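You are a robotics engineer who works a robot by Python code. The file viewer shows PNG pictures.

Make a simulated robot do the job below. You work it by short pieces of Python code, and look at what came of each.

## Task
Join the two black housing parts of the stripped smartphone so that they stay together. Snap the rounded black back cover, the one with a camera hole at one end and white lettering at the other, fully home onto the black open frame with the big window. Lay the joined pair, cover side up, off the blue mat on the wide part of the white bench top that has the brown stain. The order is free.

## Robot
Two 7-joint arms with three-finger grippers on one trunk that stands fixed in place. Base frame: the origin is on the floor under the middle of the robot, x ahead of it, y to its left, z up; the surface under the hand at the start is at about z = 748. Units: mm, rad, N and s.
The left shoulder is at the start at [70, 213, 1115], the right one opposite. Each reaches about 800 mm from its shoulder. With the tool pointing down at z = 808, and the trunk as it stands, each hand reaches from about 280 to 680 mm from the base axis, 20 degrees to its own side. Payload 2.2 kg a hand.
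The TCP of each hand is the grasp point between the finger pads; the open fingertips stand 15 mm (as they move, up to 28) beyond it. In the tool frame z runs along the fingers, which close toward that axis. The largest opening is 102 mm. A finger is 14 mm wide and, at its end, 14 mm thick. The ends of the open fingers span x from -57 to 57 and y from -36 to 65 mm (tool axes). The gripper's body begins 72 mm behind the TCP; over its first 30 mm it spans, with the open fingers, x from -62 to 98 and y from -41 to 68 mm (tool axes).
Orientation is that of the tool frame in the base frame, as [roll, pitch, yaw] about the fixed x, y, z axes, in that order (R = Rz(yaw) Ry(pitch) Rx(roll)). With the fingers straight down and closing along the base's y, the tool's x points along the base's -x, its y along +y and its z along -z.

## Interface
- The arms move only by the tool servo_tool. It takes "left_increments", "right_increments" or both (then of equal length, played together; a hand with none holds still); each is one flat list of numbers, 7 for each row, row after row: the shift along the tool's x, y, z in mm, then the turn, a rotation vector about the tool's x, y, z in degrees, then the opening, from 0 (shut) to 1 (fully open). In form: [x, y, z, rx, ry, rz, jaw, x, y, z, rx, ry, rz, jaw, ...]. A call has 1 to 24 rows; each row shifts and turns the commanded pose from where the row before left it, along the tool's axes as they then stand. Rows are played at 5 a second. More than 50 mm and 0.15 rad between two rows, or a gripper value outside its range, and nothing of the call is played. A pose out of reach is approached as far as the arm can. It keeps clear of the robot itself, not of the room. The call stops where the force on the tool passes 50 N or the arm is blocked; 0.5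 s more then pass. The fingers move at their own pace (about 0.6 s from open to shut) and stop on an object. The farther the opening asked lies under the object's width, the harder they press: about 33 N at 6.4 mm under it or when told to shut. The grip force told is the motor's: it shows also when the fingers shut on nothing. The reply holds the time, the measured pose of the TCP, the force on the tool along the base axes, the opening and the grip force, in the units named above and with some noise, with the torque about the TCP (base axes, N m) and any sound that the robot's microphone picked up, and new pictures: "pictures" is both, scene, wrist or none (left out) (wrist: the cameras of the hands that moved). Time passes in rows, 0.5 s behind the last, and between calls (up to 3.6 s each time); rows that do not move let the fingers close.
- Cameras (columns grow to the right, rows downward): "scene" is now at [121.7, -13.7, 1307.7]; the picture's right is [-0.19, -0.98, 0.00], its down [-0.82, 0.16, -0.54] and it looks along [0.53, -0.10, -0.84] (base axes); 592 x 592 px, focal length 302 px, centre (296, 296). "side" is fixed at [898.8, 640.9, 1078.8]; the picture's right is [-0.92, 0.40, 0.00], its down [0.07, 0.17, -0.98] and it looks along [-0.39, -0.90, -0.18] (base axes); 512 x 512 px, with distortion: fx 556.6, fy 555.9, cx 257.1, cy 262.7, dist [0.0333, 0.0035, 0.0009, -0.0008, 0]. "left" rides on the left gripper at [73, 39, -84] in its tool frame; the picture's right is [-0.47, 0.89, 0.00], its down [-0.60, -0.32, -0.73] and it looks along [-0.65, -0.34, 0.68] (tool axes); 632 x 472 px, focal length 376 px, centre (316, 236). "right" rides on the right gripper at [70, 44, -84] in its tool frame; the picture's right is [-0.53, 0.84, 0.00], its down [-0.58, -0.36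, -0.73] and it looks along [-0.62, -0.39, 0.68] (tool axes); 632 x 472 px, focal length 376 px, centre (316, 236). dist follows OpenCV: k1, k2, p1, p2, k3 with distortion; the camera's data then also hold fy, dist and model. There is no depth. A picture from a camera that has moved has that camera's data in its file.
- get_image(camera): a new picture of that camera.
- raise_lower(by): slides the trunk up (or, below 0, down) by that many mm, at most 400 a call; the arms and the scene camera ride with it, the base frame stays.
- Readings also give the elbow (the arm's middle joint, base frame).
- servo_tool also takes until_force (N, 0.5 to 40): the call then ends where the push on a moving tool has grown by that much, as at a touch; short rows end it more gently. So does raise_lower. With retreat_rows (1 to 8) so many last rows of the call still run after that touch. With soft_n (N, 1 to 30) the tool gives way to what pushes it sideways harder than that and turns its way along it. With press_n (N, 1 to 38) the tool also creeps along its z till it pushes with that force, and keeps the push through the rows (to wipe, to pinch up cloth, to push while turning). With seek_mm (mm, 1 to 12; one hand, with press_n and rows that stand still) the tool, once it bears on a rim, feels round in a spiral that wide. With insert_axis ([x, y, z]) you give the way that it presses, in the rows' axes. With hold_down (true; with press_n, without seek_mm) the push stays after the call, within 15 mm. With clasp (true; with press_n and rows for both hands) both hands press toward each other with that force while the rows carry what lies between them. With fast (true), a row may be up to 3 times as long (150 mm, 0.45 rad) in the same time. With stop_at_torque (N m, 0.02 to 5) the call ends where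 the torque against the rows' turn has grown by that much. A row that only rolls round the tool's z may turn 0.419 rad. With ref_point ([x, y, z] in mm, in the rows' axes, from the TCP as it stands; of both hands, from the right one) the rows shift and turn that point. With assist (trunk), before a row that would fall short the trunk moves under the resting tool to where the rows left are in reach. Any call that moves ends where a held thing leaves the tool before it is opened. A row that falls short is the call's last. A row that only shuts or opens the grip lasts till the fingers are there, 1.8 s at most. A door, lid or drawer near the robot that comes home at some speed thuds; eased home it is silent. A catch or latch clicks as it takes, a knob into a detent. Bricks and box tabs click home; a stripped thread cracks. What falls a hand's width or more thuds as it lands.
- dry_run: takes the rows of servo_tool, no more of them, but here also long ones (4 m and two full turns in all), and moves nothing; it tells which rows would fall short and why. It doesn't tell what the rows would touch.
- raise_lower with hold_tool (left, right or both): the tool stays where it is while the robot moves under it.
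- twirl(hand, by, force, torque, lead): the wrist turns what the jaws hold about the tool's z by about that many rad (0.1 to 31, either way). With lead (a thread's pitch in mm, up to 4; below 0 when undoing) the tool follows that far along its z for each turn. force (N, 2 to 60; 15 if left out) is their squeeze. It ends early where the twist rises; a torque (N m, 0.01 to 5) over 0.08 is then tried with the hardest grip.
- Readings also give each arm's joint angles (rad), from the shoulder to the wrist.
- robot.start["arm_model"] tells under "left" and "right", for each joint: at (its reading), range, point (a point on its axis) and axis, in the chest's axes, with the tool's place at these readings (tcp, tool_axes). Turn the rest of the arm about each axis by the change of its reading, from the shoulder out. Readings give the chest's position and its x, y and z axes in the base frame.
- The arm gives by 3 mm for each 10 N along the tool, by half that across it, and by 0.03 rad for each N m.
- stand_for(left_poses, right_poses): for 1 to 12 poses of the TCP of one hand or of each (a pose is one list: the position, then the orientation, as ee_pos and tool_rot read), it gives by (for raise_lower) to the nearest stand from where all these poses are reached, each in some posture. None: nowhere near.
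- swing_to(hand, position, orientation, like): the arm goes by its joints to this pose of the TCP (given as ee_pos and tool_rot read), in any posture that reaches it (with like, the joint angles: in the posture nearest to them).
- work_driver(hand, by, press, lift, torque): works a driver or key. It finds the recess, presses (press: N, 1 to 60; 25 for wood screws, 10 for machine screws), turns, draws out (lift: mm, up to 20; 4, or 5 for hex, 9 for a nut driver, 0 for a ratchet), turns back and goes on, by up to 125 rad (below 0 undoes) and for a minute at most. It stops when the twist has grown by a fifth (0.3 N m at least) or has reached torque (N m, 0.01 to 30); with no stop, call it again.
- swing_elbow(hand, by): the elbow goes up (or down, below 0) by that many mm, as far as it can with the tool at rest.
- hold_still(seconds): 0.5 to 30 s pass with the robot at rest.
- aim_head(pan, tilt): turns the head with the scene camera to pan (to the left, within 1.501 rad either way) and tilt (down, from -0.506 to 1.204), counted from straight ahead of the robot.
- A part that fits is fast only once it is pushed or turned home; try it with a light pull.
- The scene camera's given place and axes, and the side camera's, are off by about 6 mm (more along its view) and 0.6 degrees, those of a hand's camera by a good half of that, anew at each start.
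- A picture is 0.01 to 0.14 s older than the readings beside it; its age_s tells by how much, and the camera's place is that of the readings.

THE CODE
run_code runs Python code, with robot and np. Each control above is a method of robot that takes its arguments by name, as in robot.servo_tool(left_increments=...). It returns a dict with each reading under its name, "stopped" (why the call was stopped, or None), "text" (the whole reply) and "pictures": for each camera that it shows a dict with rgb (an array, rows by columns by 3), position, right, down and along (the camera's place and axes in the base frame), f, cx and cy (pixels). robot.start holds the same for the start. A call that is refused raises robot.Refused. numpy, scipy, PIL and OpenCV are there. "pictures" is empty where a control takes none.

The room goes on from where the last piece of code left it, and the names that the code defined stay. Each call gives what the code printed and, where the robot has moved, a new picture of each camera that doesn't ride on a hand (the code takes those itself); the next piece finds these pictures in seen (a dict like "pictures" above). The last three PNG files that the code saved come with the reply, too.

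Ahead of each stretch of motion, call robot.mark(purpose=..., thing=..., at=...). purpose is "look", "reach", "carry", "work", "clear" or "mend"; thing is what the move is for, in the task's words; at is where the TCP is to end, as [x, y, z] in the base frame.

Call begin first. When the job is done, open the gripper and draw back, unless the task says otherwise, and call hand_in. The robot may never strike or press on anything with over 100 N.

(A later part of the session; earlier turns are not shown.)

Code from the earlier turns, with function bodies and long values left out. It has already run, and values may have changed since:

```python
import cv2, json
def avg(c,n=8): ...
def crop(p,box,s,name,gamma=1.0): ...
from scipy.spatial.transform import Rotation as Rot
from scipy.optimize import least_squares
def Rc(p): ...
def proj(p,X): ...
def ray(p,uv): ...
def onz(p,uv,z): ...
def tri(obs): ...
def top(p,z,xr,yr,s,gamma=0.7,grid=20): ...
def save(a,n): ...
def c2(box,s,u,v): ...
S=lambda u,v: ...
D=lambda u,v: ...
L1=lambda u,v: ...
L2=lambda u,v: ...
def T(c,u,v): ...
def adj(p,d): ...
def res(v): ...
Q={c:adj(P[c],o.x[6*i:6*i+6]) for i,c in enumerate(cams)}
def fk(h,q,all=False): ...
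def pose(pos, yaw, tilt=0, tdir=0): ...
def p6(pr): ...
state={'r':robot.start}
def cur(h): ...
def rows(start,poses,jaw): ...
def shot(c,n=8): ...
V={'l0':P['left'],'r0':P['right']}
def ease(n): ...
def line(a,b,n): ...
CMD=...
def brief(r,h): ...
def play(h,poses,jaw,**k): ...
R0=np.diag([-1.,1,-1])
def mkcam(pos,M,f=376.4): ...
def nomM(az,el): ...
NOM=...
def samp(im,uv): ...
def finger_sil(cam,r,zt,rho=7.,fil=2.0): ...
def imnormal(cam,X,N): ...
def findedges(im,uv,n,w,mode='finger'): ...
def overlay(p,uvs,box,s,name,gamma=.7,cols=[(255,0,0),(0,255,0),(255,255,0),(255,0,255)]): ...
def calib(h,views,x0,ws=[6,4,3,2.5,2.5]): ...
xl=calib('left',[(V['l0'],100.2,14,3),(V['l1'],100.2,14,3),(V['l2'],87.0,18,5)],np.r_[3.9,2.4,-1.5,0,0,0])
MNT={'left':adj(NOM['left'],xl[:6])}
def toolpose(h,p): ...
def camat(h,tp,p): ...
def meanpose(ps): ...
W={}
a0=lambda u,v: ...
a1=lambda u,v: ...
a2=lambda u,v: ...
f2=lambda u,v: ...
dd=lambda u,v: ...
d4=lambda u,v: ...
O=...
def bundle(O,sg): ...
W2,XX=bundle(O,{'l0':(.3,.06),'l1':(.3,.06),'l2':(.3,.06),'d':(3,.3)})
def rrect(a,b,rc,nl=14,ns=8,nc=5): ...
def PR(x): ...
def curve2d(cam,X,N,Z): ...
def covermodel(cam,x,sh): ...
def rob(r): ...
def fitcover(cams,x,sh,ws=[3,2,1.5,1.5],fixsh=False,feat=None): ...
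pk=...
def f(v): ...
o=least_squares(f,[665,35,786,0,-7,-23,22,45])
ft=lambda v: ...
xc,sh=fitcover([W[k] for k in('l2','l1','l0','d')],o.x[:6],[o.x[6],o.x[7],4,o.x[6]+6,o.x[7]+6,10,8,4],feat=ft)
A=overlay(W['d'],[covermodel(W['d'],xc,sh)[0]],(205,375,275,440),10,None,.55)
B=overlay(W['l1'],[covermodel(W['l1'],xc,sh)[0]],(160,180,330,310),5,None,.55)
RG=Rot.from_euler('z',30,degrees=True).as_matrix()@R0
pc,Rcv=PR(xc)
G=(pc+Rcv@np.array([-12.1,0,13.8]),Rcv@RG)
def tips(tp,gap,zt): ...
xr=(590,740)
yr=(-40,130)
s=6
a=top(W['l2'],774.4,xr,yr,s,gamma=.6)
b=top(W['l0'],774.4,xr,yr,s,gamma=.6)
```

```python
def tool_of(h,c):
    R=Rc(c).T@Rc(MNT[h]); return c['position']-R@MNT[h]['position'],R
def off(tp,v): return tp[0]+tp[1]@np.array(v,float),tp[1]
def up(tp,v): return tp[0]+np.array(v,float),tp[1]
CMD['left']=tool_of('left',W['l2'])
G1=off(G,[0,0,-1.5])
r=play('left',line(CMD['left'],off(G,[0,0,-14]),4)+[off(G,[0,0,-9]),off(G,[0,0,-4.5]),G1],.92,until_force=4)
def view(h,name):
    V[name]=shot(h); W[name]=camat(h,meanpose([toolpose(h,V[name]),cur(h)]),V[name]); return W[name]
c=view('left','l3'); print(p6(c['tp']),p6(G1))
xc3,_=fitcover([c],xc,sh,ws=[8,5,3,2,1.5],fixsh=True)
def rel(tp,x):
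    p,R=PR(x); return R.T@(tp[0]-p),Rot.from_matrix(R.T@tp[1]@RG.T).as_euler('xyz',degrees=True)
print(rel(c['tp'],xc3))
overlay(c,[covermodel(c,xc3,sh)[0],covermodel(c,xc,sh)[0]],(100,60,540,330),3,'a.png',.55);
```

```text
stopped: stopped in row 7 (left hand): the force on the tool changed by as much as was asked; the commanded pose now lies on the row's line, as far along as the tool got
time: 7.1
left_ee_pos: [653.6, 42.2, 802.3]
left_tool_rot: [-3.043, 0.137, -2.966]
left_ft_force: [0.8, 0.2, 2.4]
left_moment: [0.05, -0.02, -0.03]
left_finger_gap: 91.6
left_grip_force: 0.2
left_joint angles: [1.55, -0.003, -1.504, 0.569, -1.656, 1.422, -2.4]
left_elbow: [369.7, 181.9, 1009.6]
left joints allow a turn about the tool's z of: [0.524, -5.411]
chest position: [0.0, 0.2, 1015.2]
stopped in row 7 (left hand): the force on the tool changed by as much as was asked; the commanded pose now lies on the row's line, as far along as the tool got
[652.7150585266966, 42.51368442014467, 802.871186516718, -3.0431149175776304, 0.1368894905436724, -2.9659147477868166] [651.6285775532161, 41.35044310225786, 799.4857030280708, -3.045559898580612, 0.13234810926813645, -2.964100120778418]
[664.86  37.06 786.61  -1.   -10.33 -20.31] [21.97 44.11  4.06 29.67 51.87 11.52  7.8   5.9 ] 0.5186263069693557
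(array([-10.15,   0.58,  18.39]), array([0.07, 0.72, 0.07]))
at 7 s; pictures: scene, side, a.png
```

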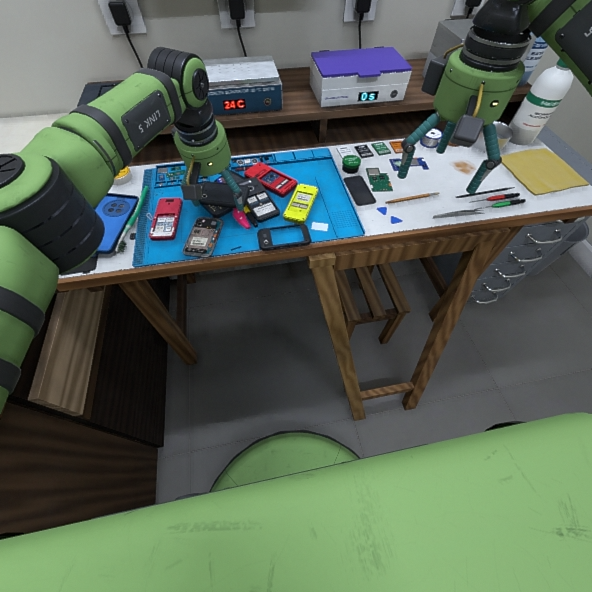

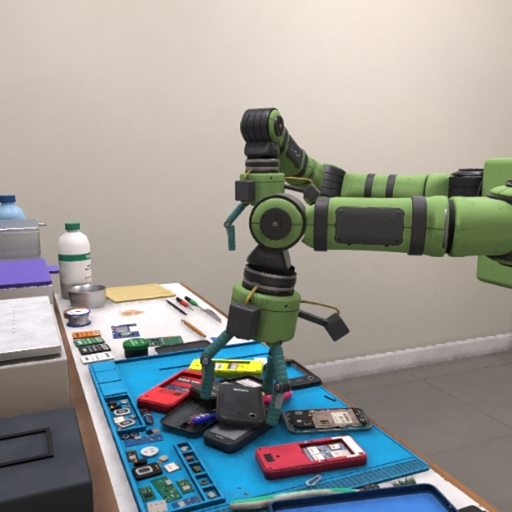

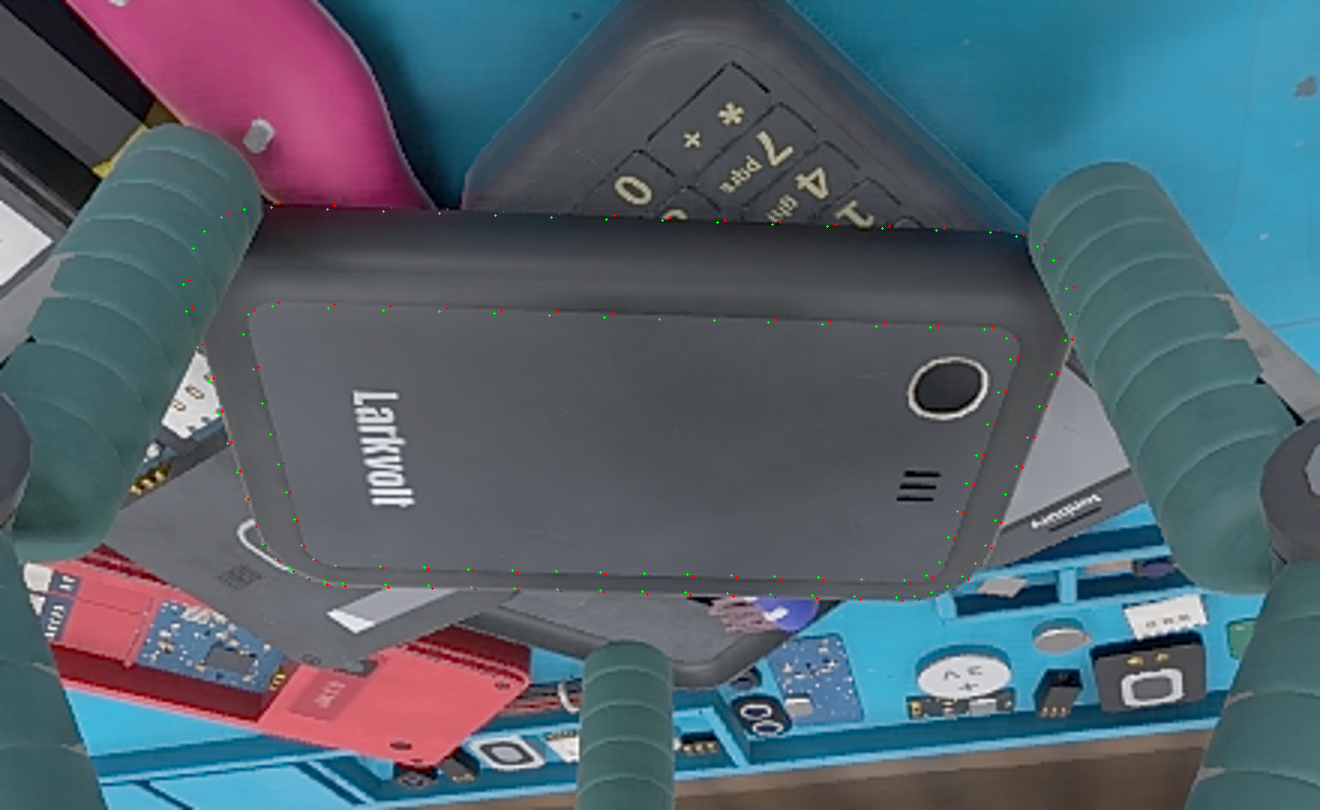

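```python
r=robot.hold_still(seconds=0.6); state['r']=r; brief(r,'left')
c=view('left','l4'); print(p6(c['tp']))
xc4,_=fitcover([c],xc3,sh,ws=[5,3,2,1.5],fixsh=True); print(rel(c['tp'],xc4))
d=shot('side'); crop(d,(185,340,305,440),12,'a.png',.6)
crop(c,(400,90,520,200),8,'b.png',.5); crop(c,(110,70,230,180),8,'c.png',.5)
```

```text
stopped: None
time: 7.7
left_ee_pos: [653.3, 42.3, 802.3]
left_tool_rot: [-3.043, 0.135, -2.966]
left_ft_force: [0.2, 0.1, 2.2]
left_mean force: [0.53, 0.47, 2.04]
left_moment: [0.1, -0.03, 0.01]
left_finger_gap: 91.6
left_grip_force: 0.9
left_joint angles: [1.55, -0.002, -1.504, 0.572, -1.656, 1.424, -2.4]
left_elbow: [370.7, 182.0, 1010.6]
chest position: [0.0, 0.3, 1015.2]
[652.4318686543966, 42.633432669724044, 802.8416807620139, -3.042979201384804, 0.13546102445070685, -2.9660716555706665]
[664.29  37.12 787.33  -1.   -11.28 -20.38] [21.97 44.11  4.06 29.67 51.87 11.52  7.8   5.9 ] 0.5742322984644441
(array([-9.75,  0.74, 17.78]), array([0.04, 1.74, 0.16]))
at 8 s; pictures: scene, side, a.png, b.png, c.png
```

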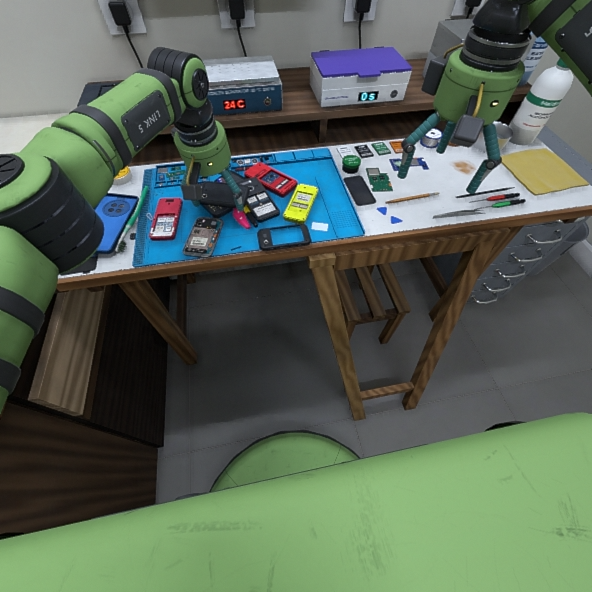

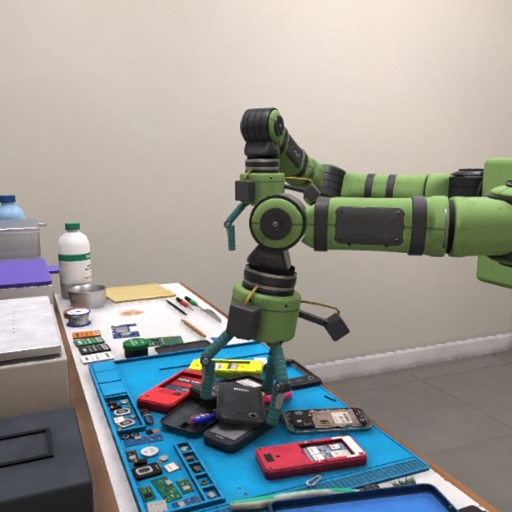

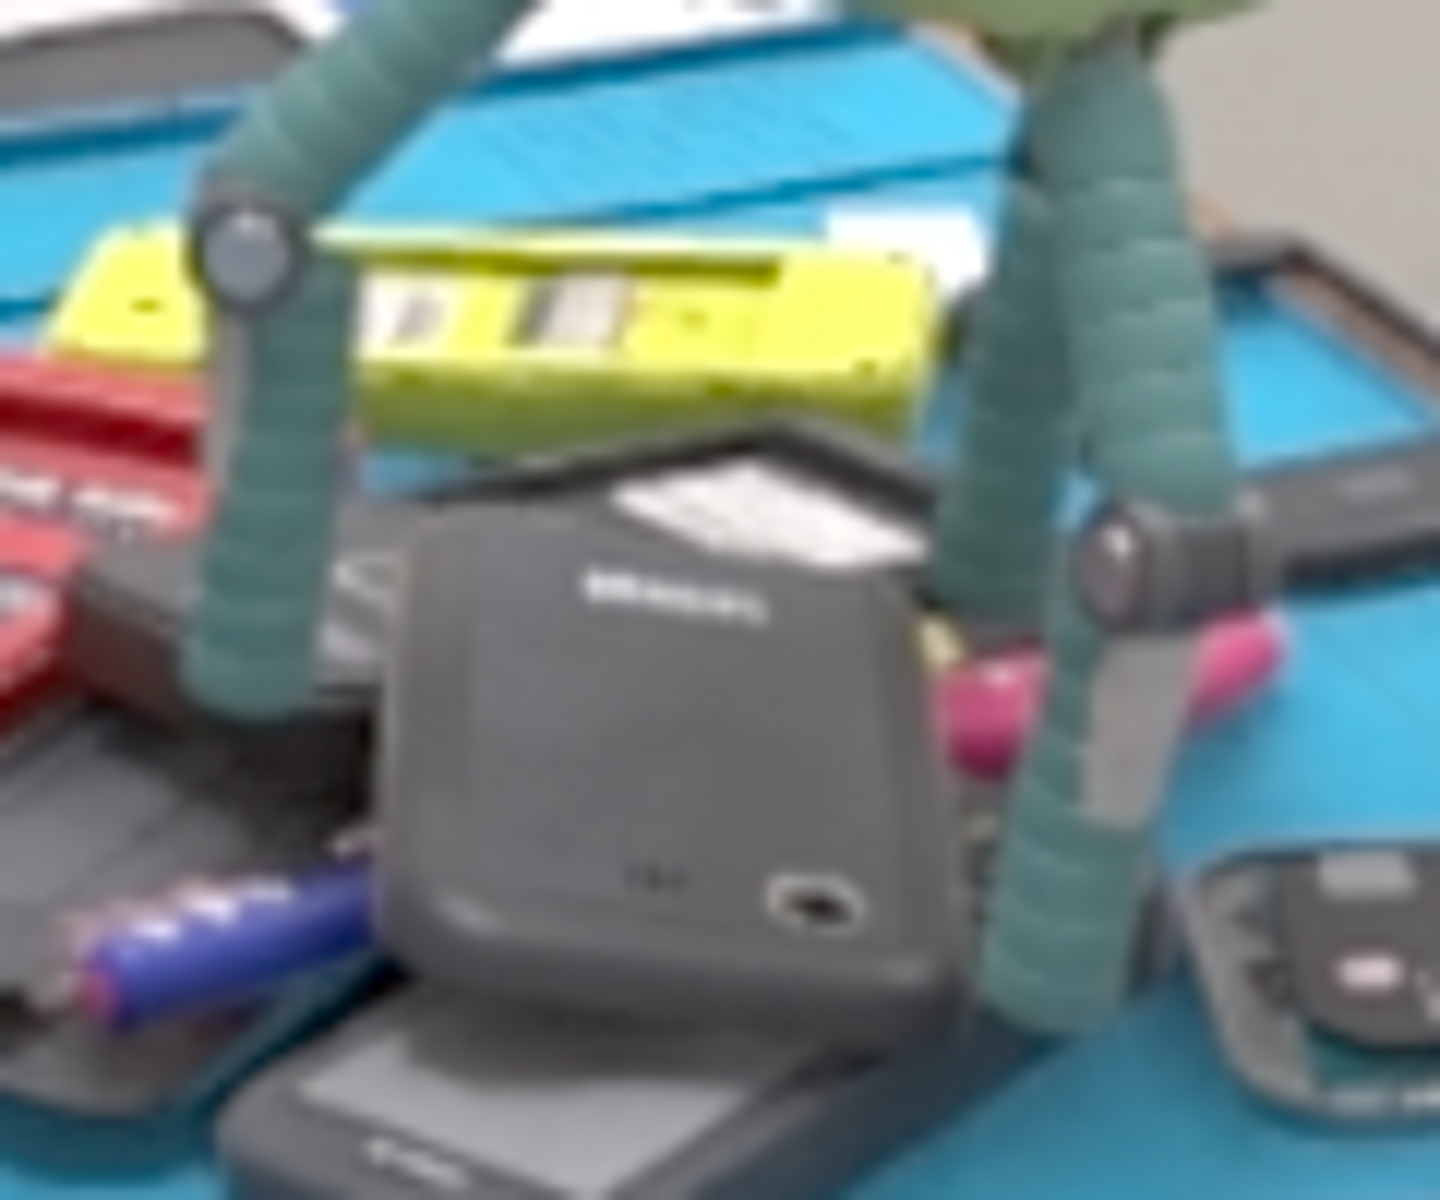

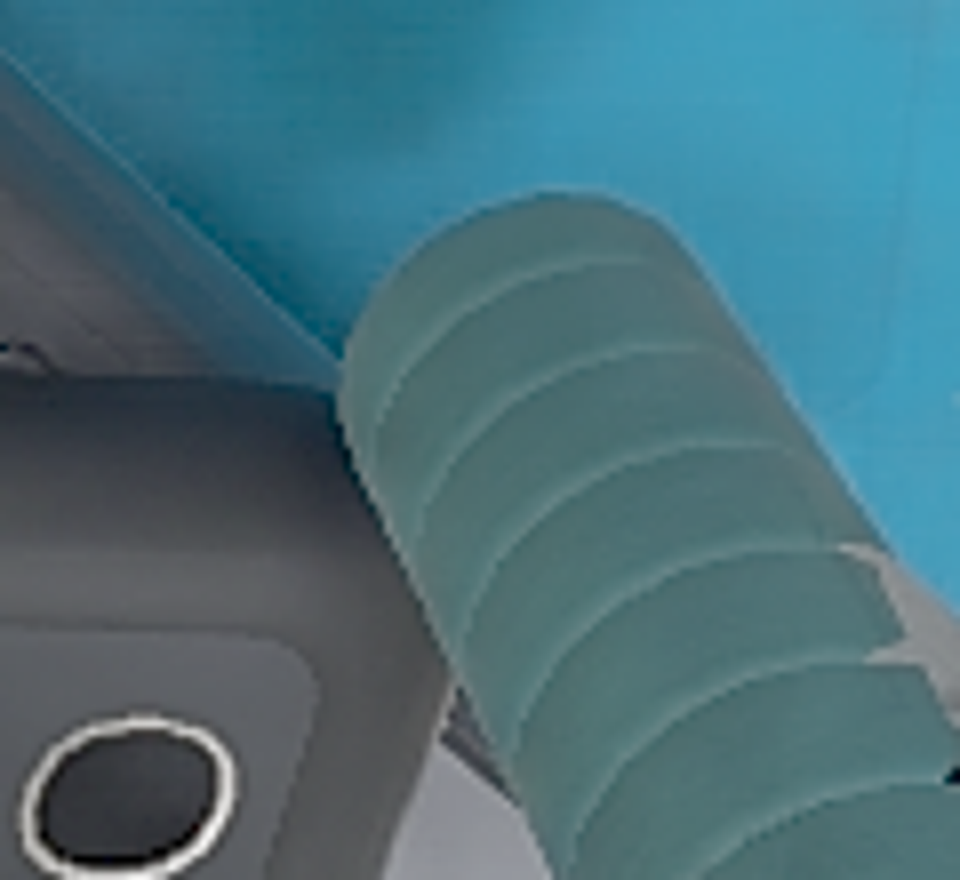

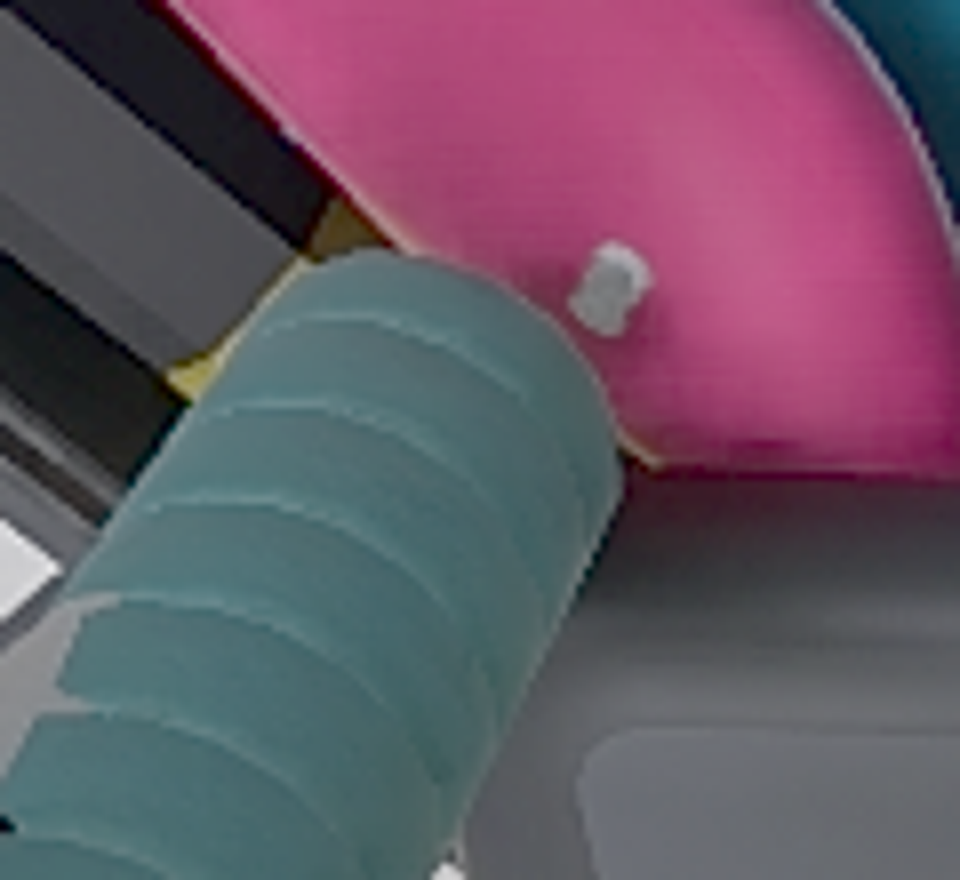

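```python
CMD['left']=c['tp']
def gm(tp,v): return off(tp,RG.T@np.array(v,float))   # shift given in the grasp's own axes (x far, y left, z up)
t0=CMD['left']
r=play('left',[gm(t0,[-1.5,-.3,0.5]),gm(t0,[-3.6,-.7,0.3]),gm(t0,[-3.6,-.7,-1]),gm(t0,[-3.6,-.7,-2.5]),gm(t0,[-3.6,-.7,-4])],.96,until_force=4)
c=view('left','l5'); print(p6(c['tp']),p6(CMD['left']))
xc5,_=fitcover([c],xc3,sh,ws=[8,5,3,2,1.5],fixsh=True); print(rel(c['tp'],xc5))
overlay(c,[covermodel(c,xc5,sh)[0],covermodel(c,xc,sh)[0]],(100,60,540,330),3,'a.png',.55);
d=shot('side'); crop(d,(185,340,305,440),10,'b.png',.6)
```

```text
stopped: None
time: 9.3
left_ee_pos: [649.3, 42.3, 797.8]
left_tool_rot: [-3.043, 0.135, -2.966]
left_ft_force: [-1.1, -0.3, 0.2]
left_moment: [0.0, -0.03, -0.01]
left_finger_gap: 95.7
left_grip_force: 0.2
left_joint angles: [1.539, 0.031, -1.511, 0.644, -1.662, 1.417, -2.361]
left_elbow: [373.5, 194.0, 1008.0]
left joints allow a turn about the tool's z of: [0.524, -5.411]
chest position: [0.3, 0.3, 1015.2]
[648.7091869162078, 42.852912728679435, 798.1034227507424, -3.042549080560258, 0.13476384799442132, -2.965380900142052] [649.4549895427906, 42.912055024721106, 798.3128221488333, -3.042979201384804, 0.13546102445070685, -2.9660716555706665]
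[664.94  36.63 787.12  -1.07  -9.39 -20.19] [21.97 44.11  4.06 29.67 51.87 11.52  7.8   5.9 ] 0.5975477301479026
(array([-15.35,  -0.01,  13.68]), array([ 0.04, -0.13, -0.01]))
at 9 s; pictures: scene, side, a.png, b.png
```

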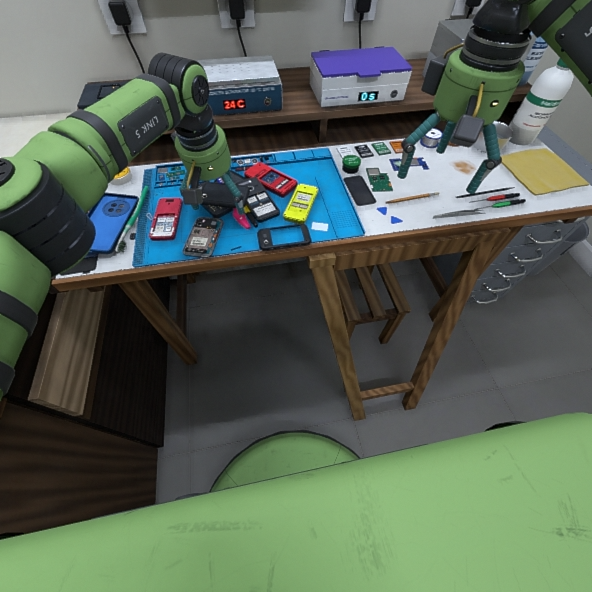

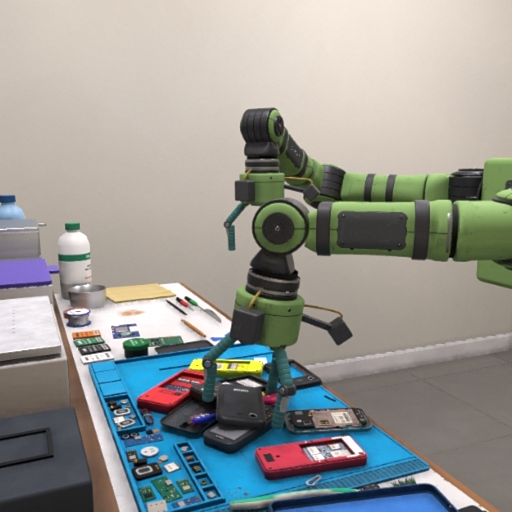

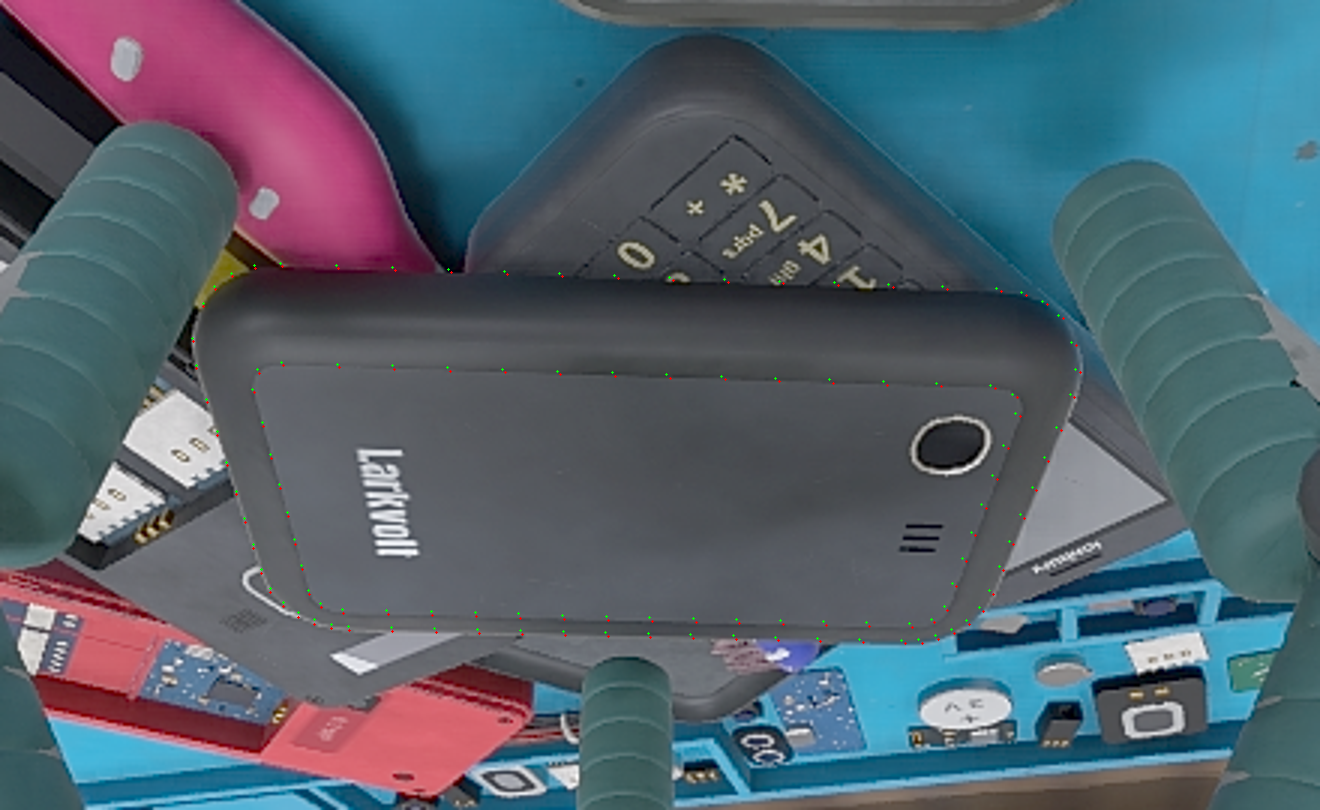

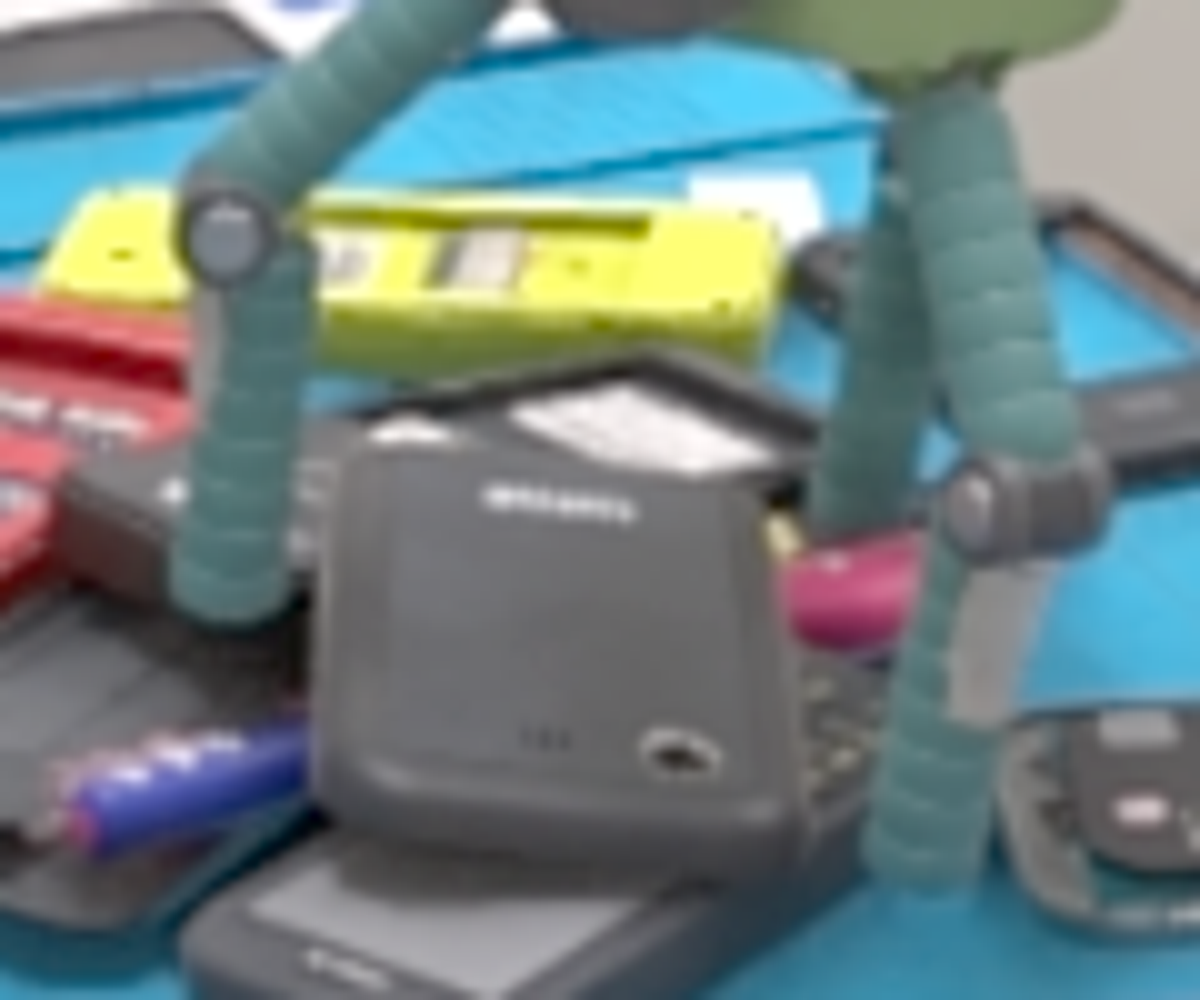

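```python
t0=CMD['left']
r=play('left',[gm(t0,[1,0,.2])]+[gm(t0,[2,0,.3])]*6,[.93,.89,.85,.81,.77,.77,.77])
c=view('left','l6'); print(p6(c['tp']),p6(CMD['left']))
xc6,_=fitcover([c],xc5,sh,ws=[8,5,3,2,1.5],fixsh=True); print(rel(c['tp'],xc6))
overlay(c,[covermodel(c,xc6,sh)[0]],(100,60,540,330),3,'a.png',.55);
d=shot('side'); crop(d,(185,340,305,440),10,'b.png',.6)
```

```text
stopped: None
time: 11.9
left_ee_pos: [650.3, 41.6, 800.0]
left_tool_rot: [-3.044, 0.128, -2.968]
left_ft_force: [-2.4, 0.4, 1.7]
left_mean force: [-0.63, 0.35, 1.95]
left_moment: [-0.01, 0.09, 0.03]
left_finger_gap: 81.2
left_grip_force: 19.7
left_joint angles: [1.545, 0.003, -1.506, 0.583, -1.655, 1.424, -2.396]
left_elbow: [372.7, 184.9, 1009.4]
left joints allow a turn about the tool's z of: [0.524, -5.411]
chest position: [-0.2, 0.3, 1015.2]
[649.754536111141, 41.880279786298885, 799.9079629969302, -3.044565111978439, 0.1285558418346604, -2.968168972951475] [651.2606310536987, 42.25160535755759, 798.9400900112565, -3.042979201384804, 0.13546102445070685, -2.9660716555706665]
[666.04  35.71 785.5    0.46 -11.45 -19.66] [21.97 44.11  4.06 29.67 51.87 11.52  7.8   5.9 ] 0.6376270039635893
(array([-14.21,   0.47,  17.57]), array([-1.7 ,  2.29, -0.69]))
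at 12 s; pictures: scene, side, a.png, b.png
```

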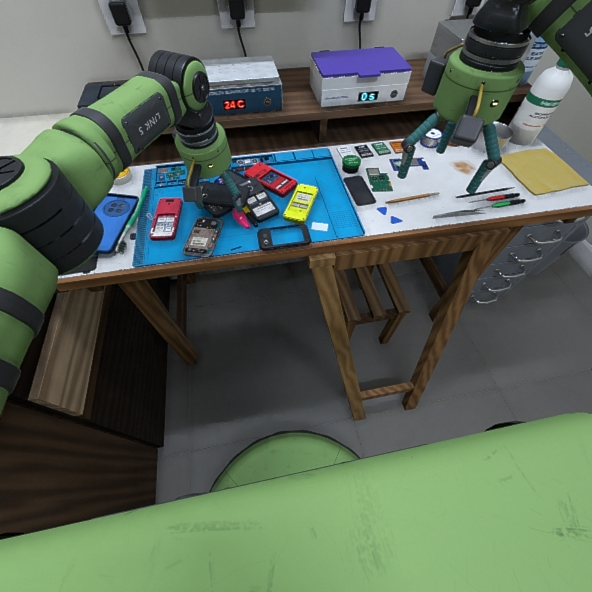

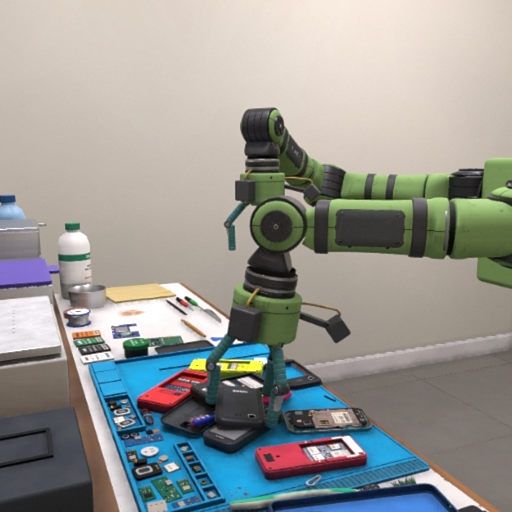

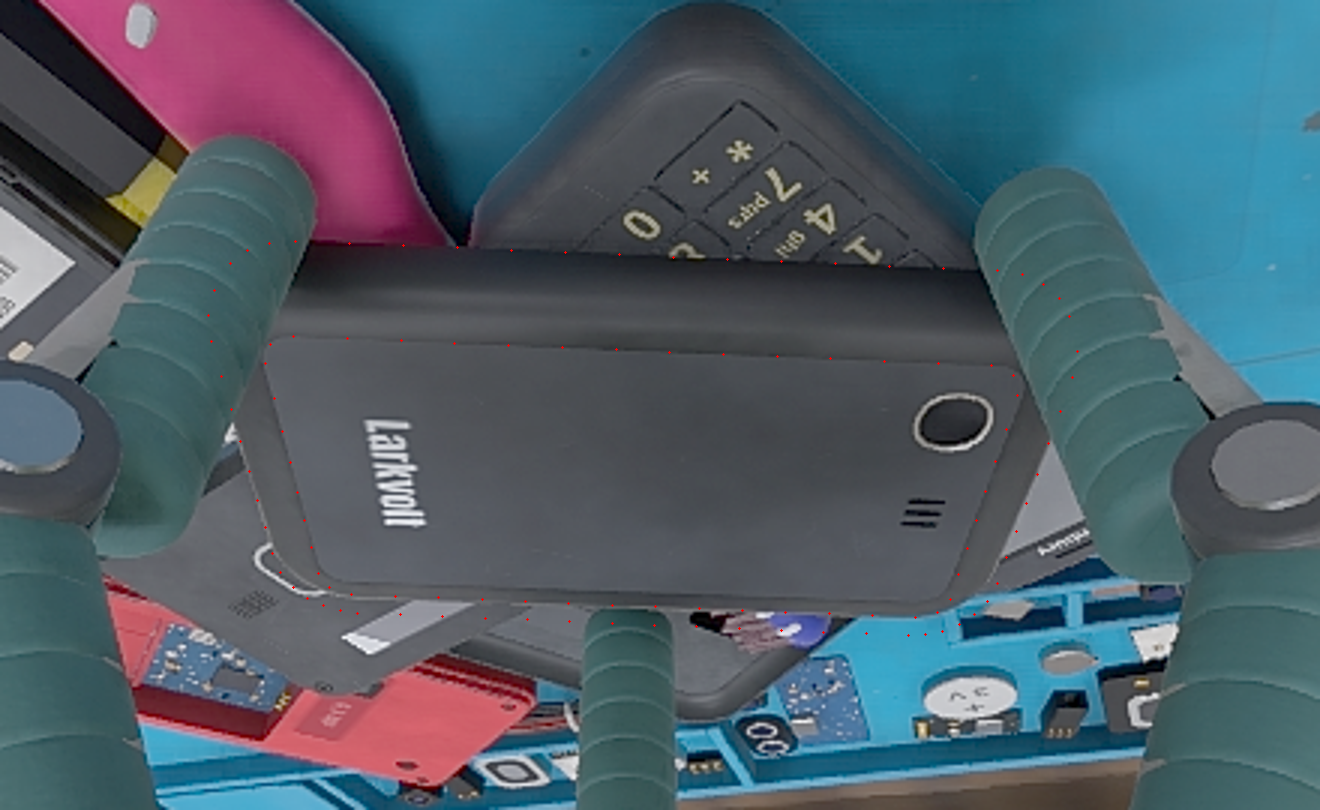

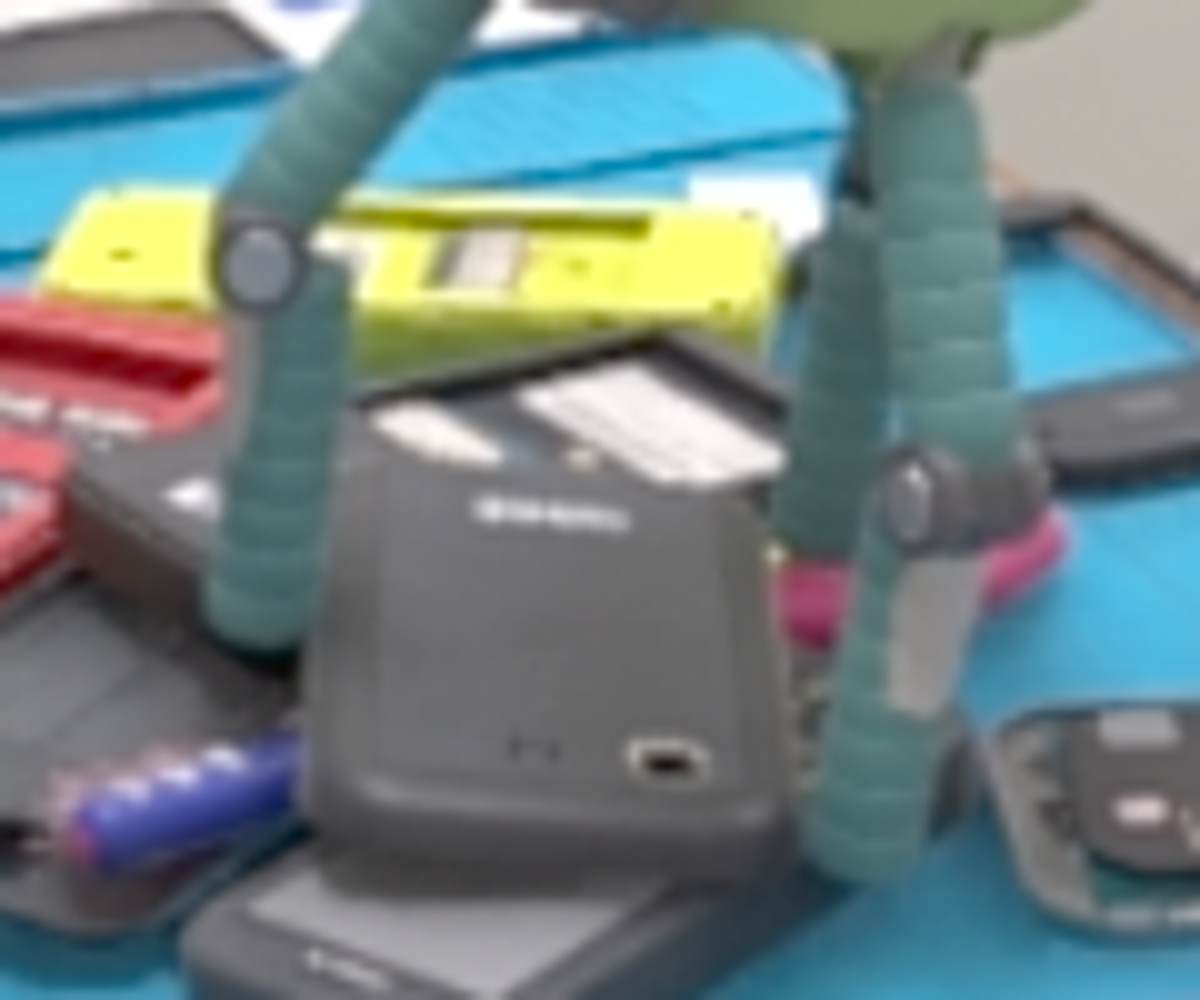

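```python
def onplane(c,uv,x):
    p,R=PR(x); d=ray(c,uv); X=c['position']+d*((p-c['position'])@R[:,2])/(d@R[:,2]); return R.T@(X-p)
FE={k:onplane(W['l2'],O[k]['l2'],xc) for k in('ring','spk','text')}; print(FE)
def initcover(c,x0,fe,pk):
    def f(v):
        r=[]
        for k,uv in fe.items(): r+=list((onplane(c,uv,v)-FE[k])[:2])
        for uv,ax,s in pk: r.append(onplane(c,uv,v)[ax]-s*sh[ax])
        return r
    o=least_squares(f,x0); print(o.x,np.abs(o.fun).max()); return o.x
b3=lambda u,v:c2((100,60),3,u,v)
x6=initcover(c,xc5,dict(ring=b3(954,423),spk=b3(923,513),text=b3(396,473)),[(b3(450,342),0,-1),(b3(900,362),0,-1),(b3(450,587),0,1),(b3(850,597),0,1),(b3(285,450),1,-1),(b3(992,480),1,1)])
xc6,_=fitcover([c],x6,sh,ws=[2,1.5,1.5],fixsh=True); print(rel(c['tp'],xc6))
p,R=PR(xc6); print((tips(c['tp'],81.2,21.1)-p)@R)
X,N=finger_sil(MNT['left'],81.2/2+7.3,21.1,6.8)
overlay(c,[covermodel(c,xc6,sh)[0],proj(MNT['left'],X)],(100,60,540,330),3,'a.png',.55);
dd_=dict(W['d']); dd_['rgb']=d['rgb']; dd_['fl']=d['fl']
overlay(dd_,[covermodel(dd_,xc6,sh)[0],proj(dd_,tips(c['tp'],81.2,21.1))],(185,340,305,440),10,'b.png',.55);
```

```text
{'ring': array([-13.04,  37.25,  -0.  ]), 'spk': array([ 3.45, 37.26,  0.  ]), 'text': array([ -0.07, -31.34,  -0.  ])}
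[665.15  36.69 785.17  -1.7   -7.4  -21.84] 0.39663187362321395
[665.43  36.29 785.04  -0.57  -7.4  -20.57] [21.97 44.11  4.06 29.67 51.87 11.52  7.8   5.9 ] 0.5458300693927146
(array([-14.58,  -0.44,  16.89]), array([-0.5 , -1.76,  0.22]))
[[-38.02  40.76  -5.3 ]
 [ 33.94  -0.45  -2.73]
 [-37.73 -42.2   -4.57]]
at 12 s; pictures: a.png, b.png
```

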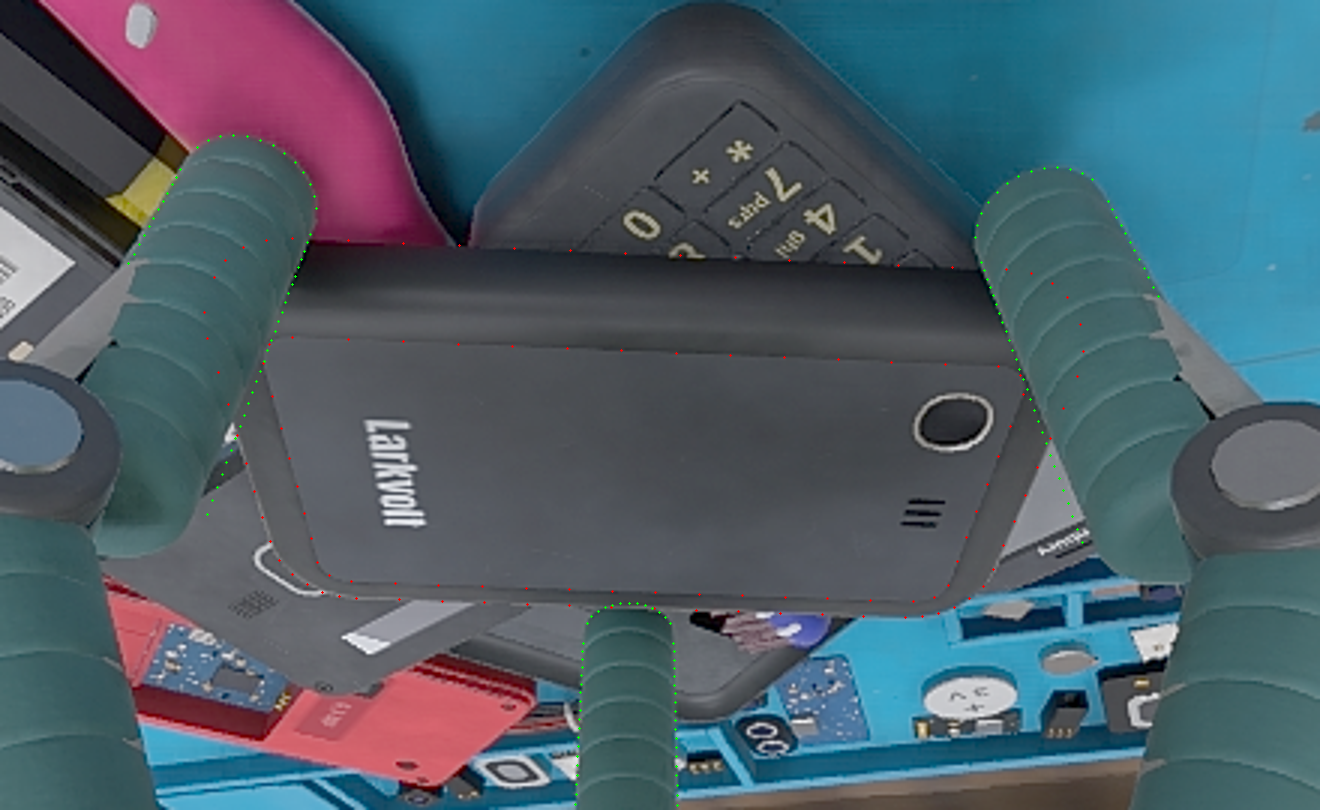

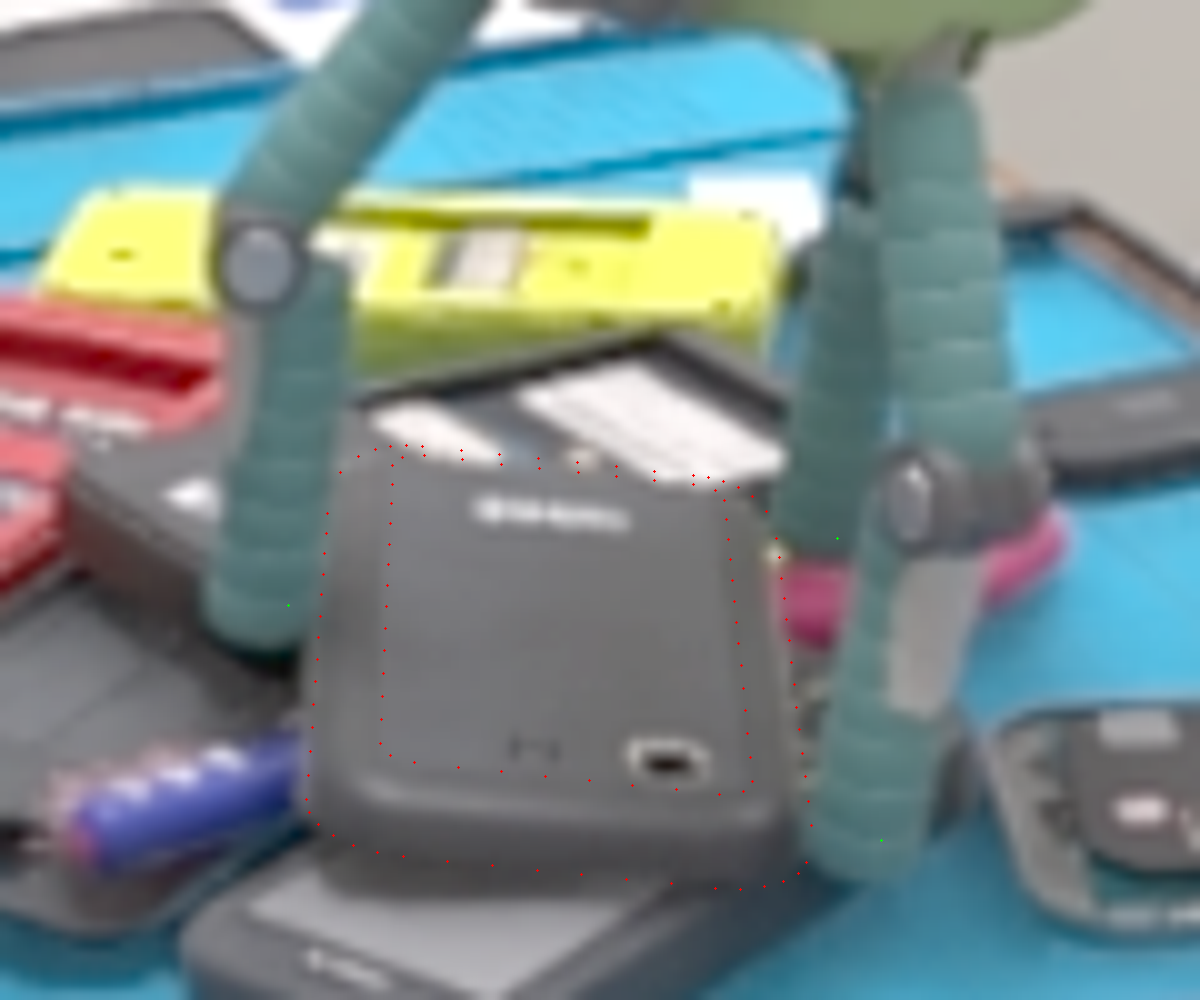

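```python
robot.mark(purpose='carry',thing='black back cover onto the black open frame',at=[527,-67,787])
t0=CMD['left']; T6=(c['tp'],xc6)
r=play('left',line(t0,off(t0,[0,0,-22]),4),.77)
def predict(T,tp):
    (p0,R0_),x=T; p,R=PR(x); M=tp[1]@R0_.T
    return np.r_[tp[0]+M@(p-p0),Rot.from_matrix(M@R).as_euler('xyz',degrees=True)]
c=view('left','l7'); print(p6(c['tp']),p6(CMD['left']))
xp=predict(T6,c['tp'])
xc7,_=fitcover([c],xp,sh,ws=[4,3,2,1.5],fixsh=True); print(rel(c['tp'],xc7))
overlay(c,[covermodel(c,xc7,sh)[0],covermodel(c,xp,sh)[0]],(100,0,540,330),3,'a.png',.55);
d=shot('side'); crop(d,(185,330,305,440),10,'b.png',.6)
```

```text
stopped: None
time: 13.4
left_ee_pos: [648.8, 42.3, 823.0]
left_tool_rot: [-3.04, 0.131, -2.97]
left_ft_force: [-0.2, -0.6, 0.1]
left_moment: [0.0, 0.0, 0.0]
left_finger_gap: 82.7
left_grip_force: 0.0
left_joint angles: [1.581, 0.026, -1.497, 0.634, -1.644, 1.461, -2.368]
left_elbow: [369.0, 191.6, 1021.3]
left joints allow a turn about the tool's z of: [0.524, -5.411]
chest position: [0.3, 0.2, 1015.2]
[648.7128266485072, 42.70318121687705, 822.4448969990165, -3.041890229321709, 0.13072591857854343, -2.9689598079469692] [647.9712286268253, 43.86802264226561, 820.632646956803, -3.042979201384804, 0.13546102445070685, -2.9660716555706665]
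[664.66  36.99 807.82  -0.56  -7.76 -20.45] [21.97 44.11  4.06 29.67 51.87 11.52  7.8   5.9 ] 0.5418230212455344
(array([-14.81,  -0.38,  16.78]), array([-0.61, -1.58,  0.04]))
at 13 s; pictures: scene, side, a.png, b.png
```

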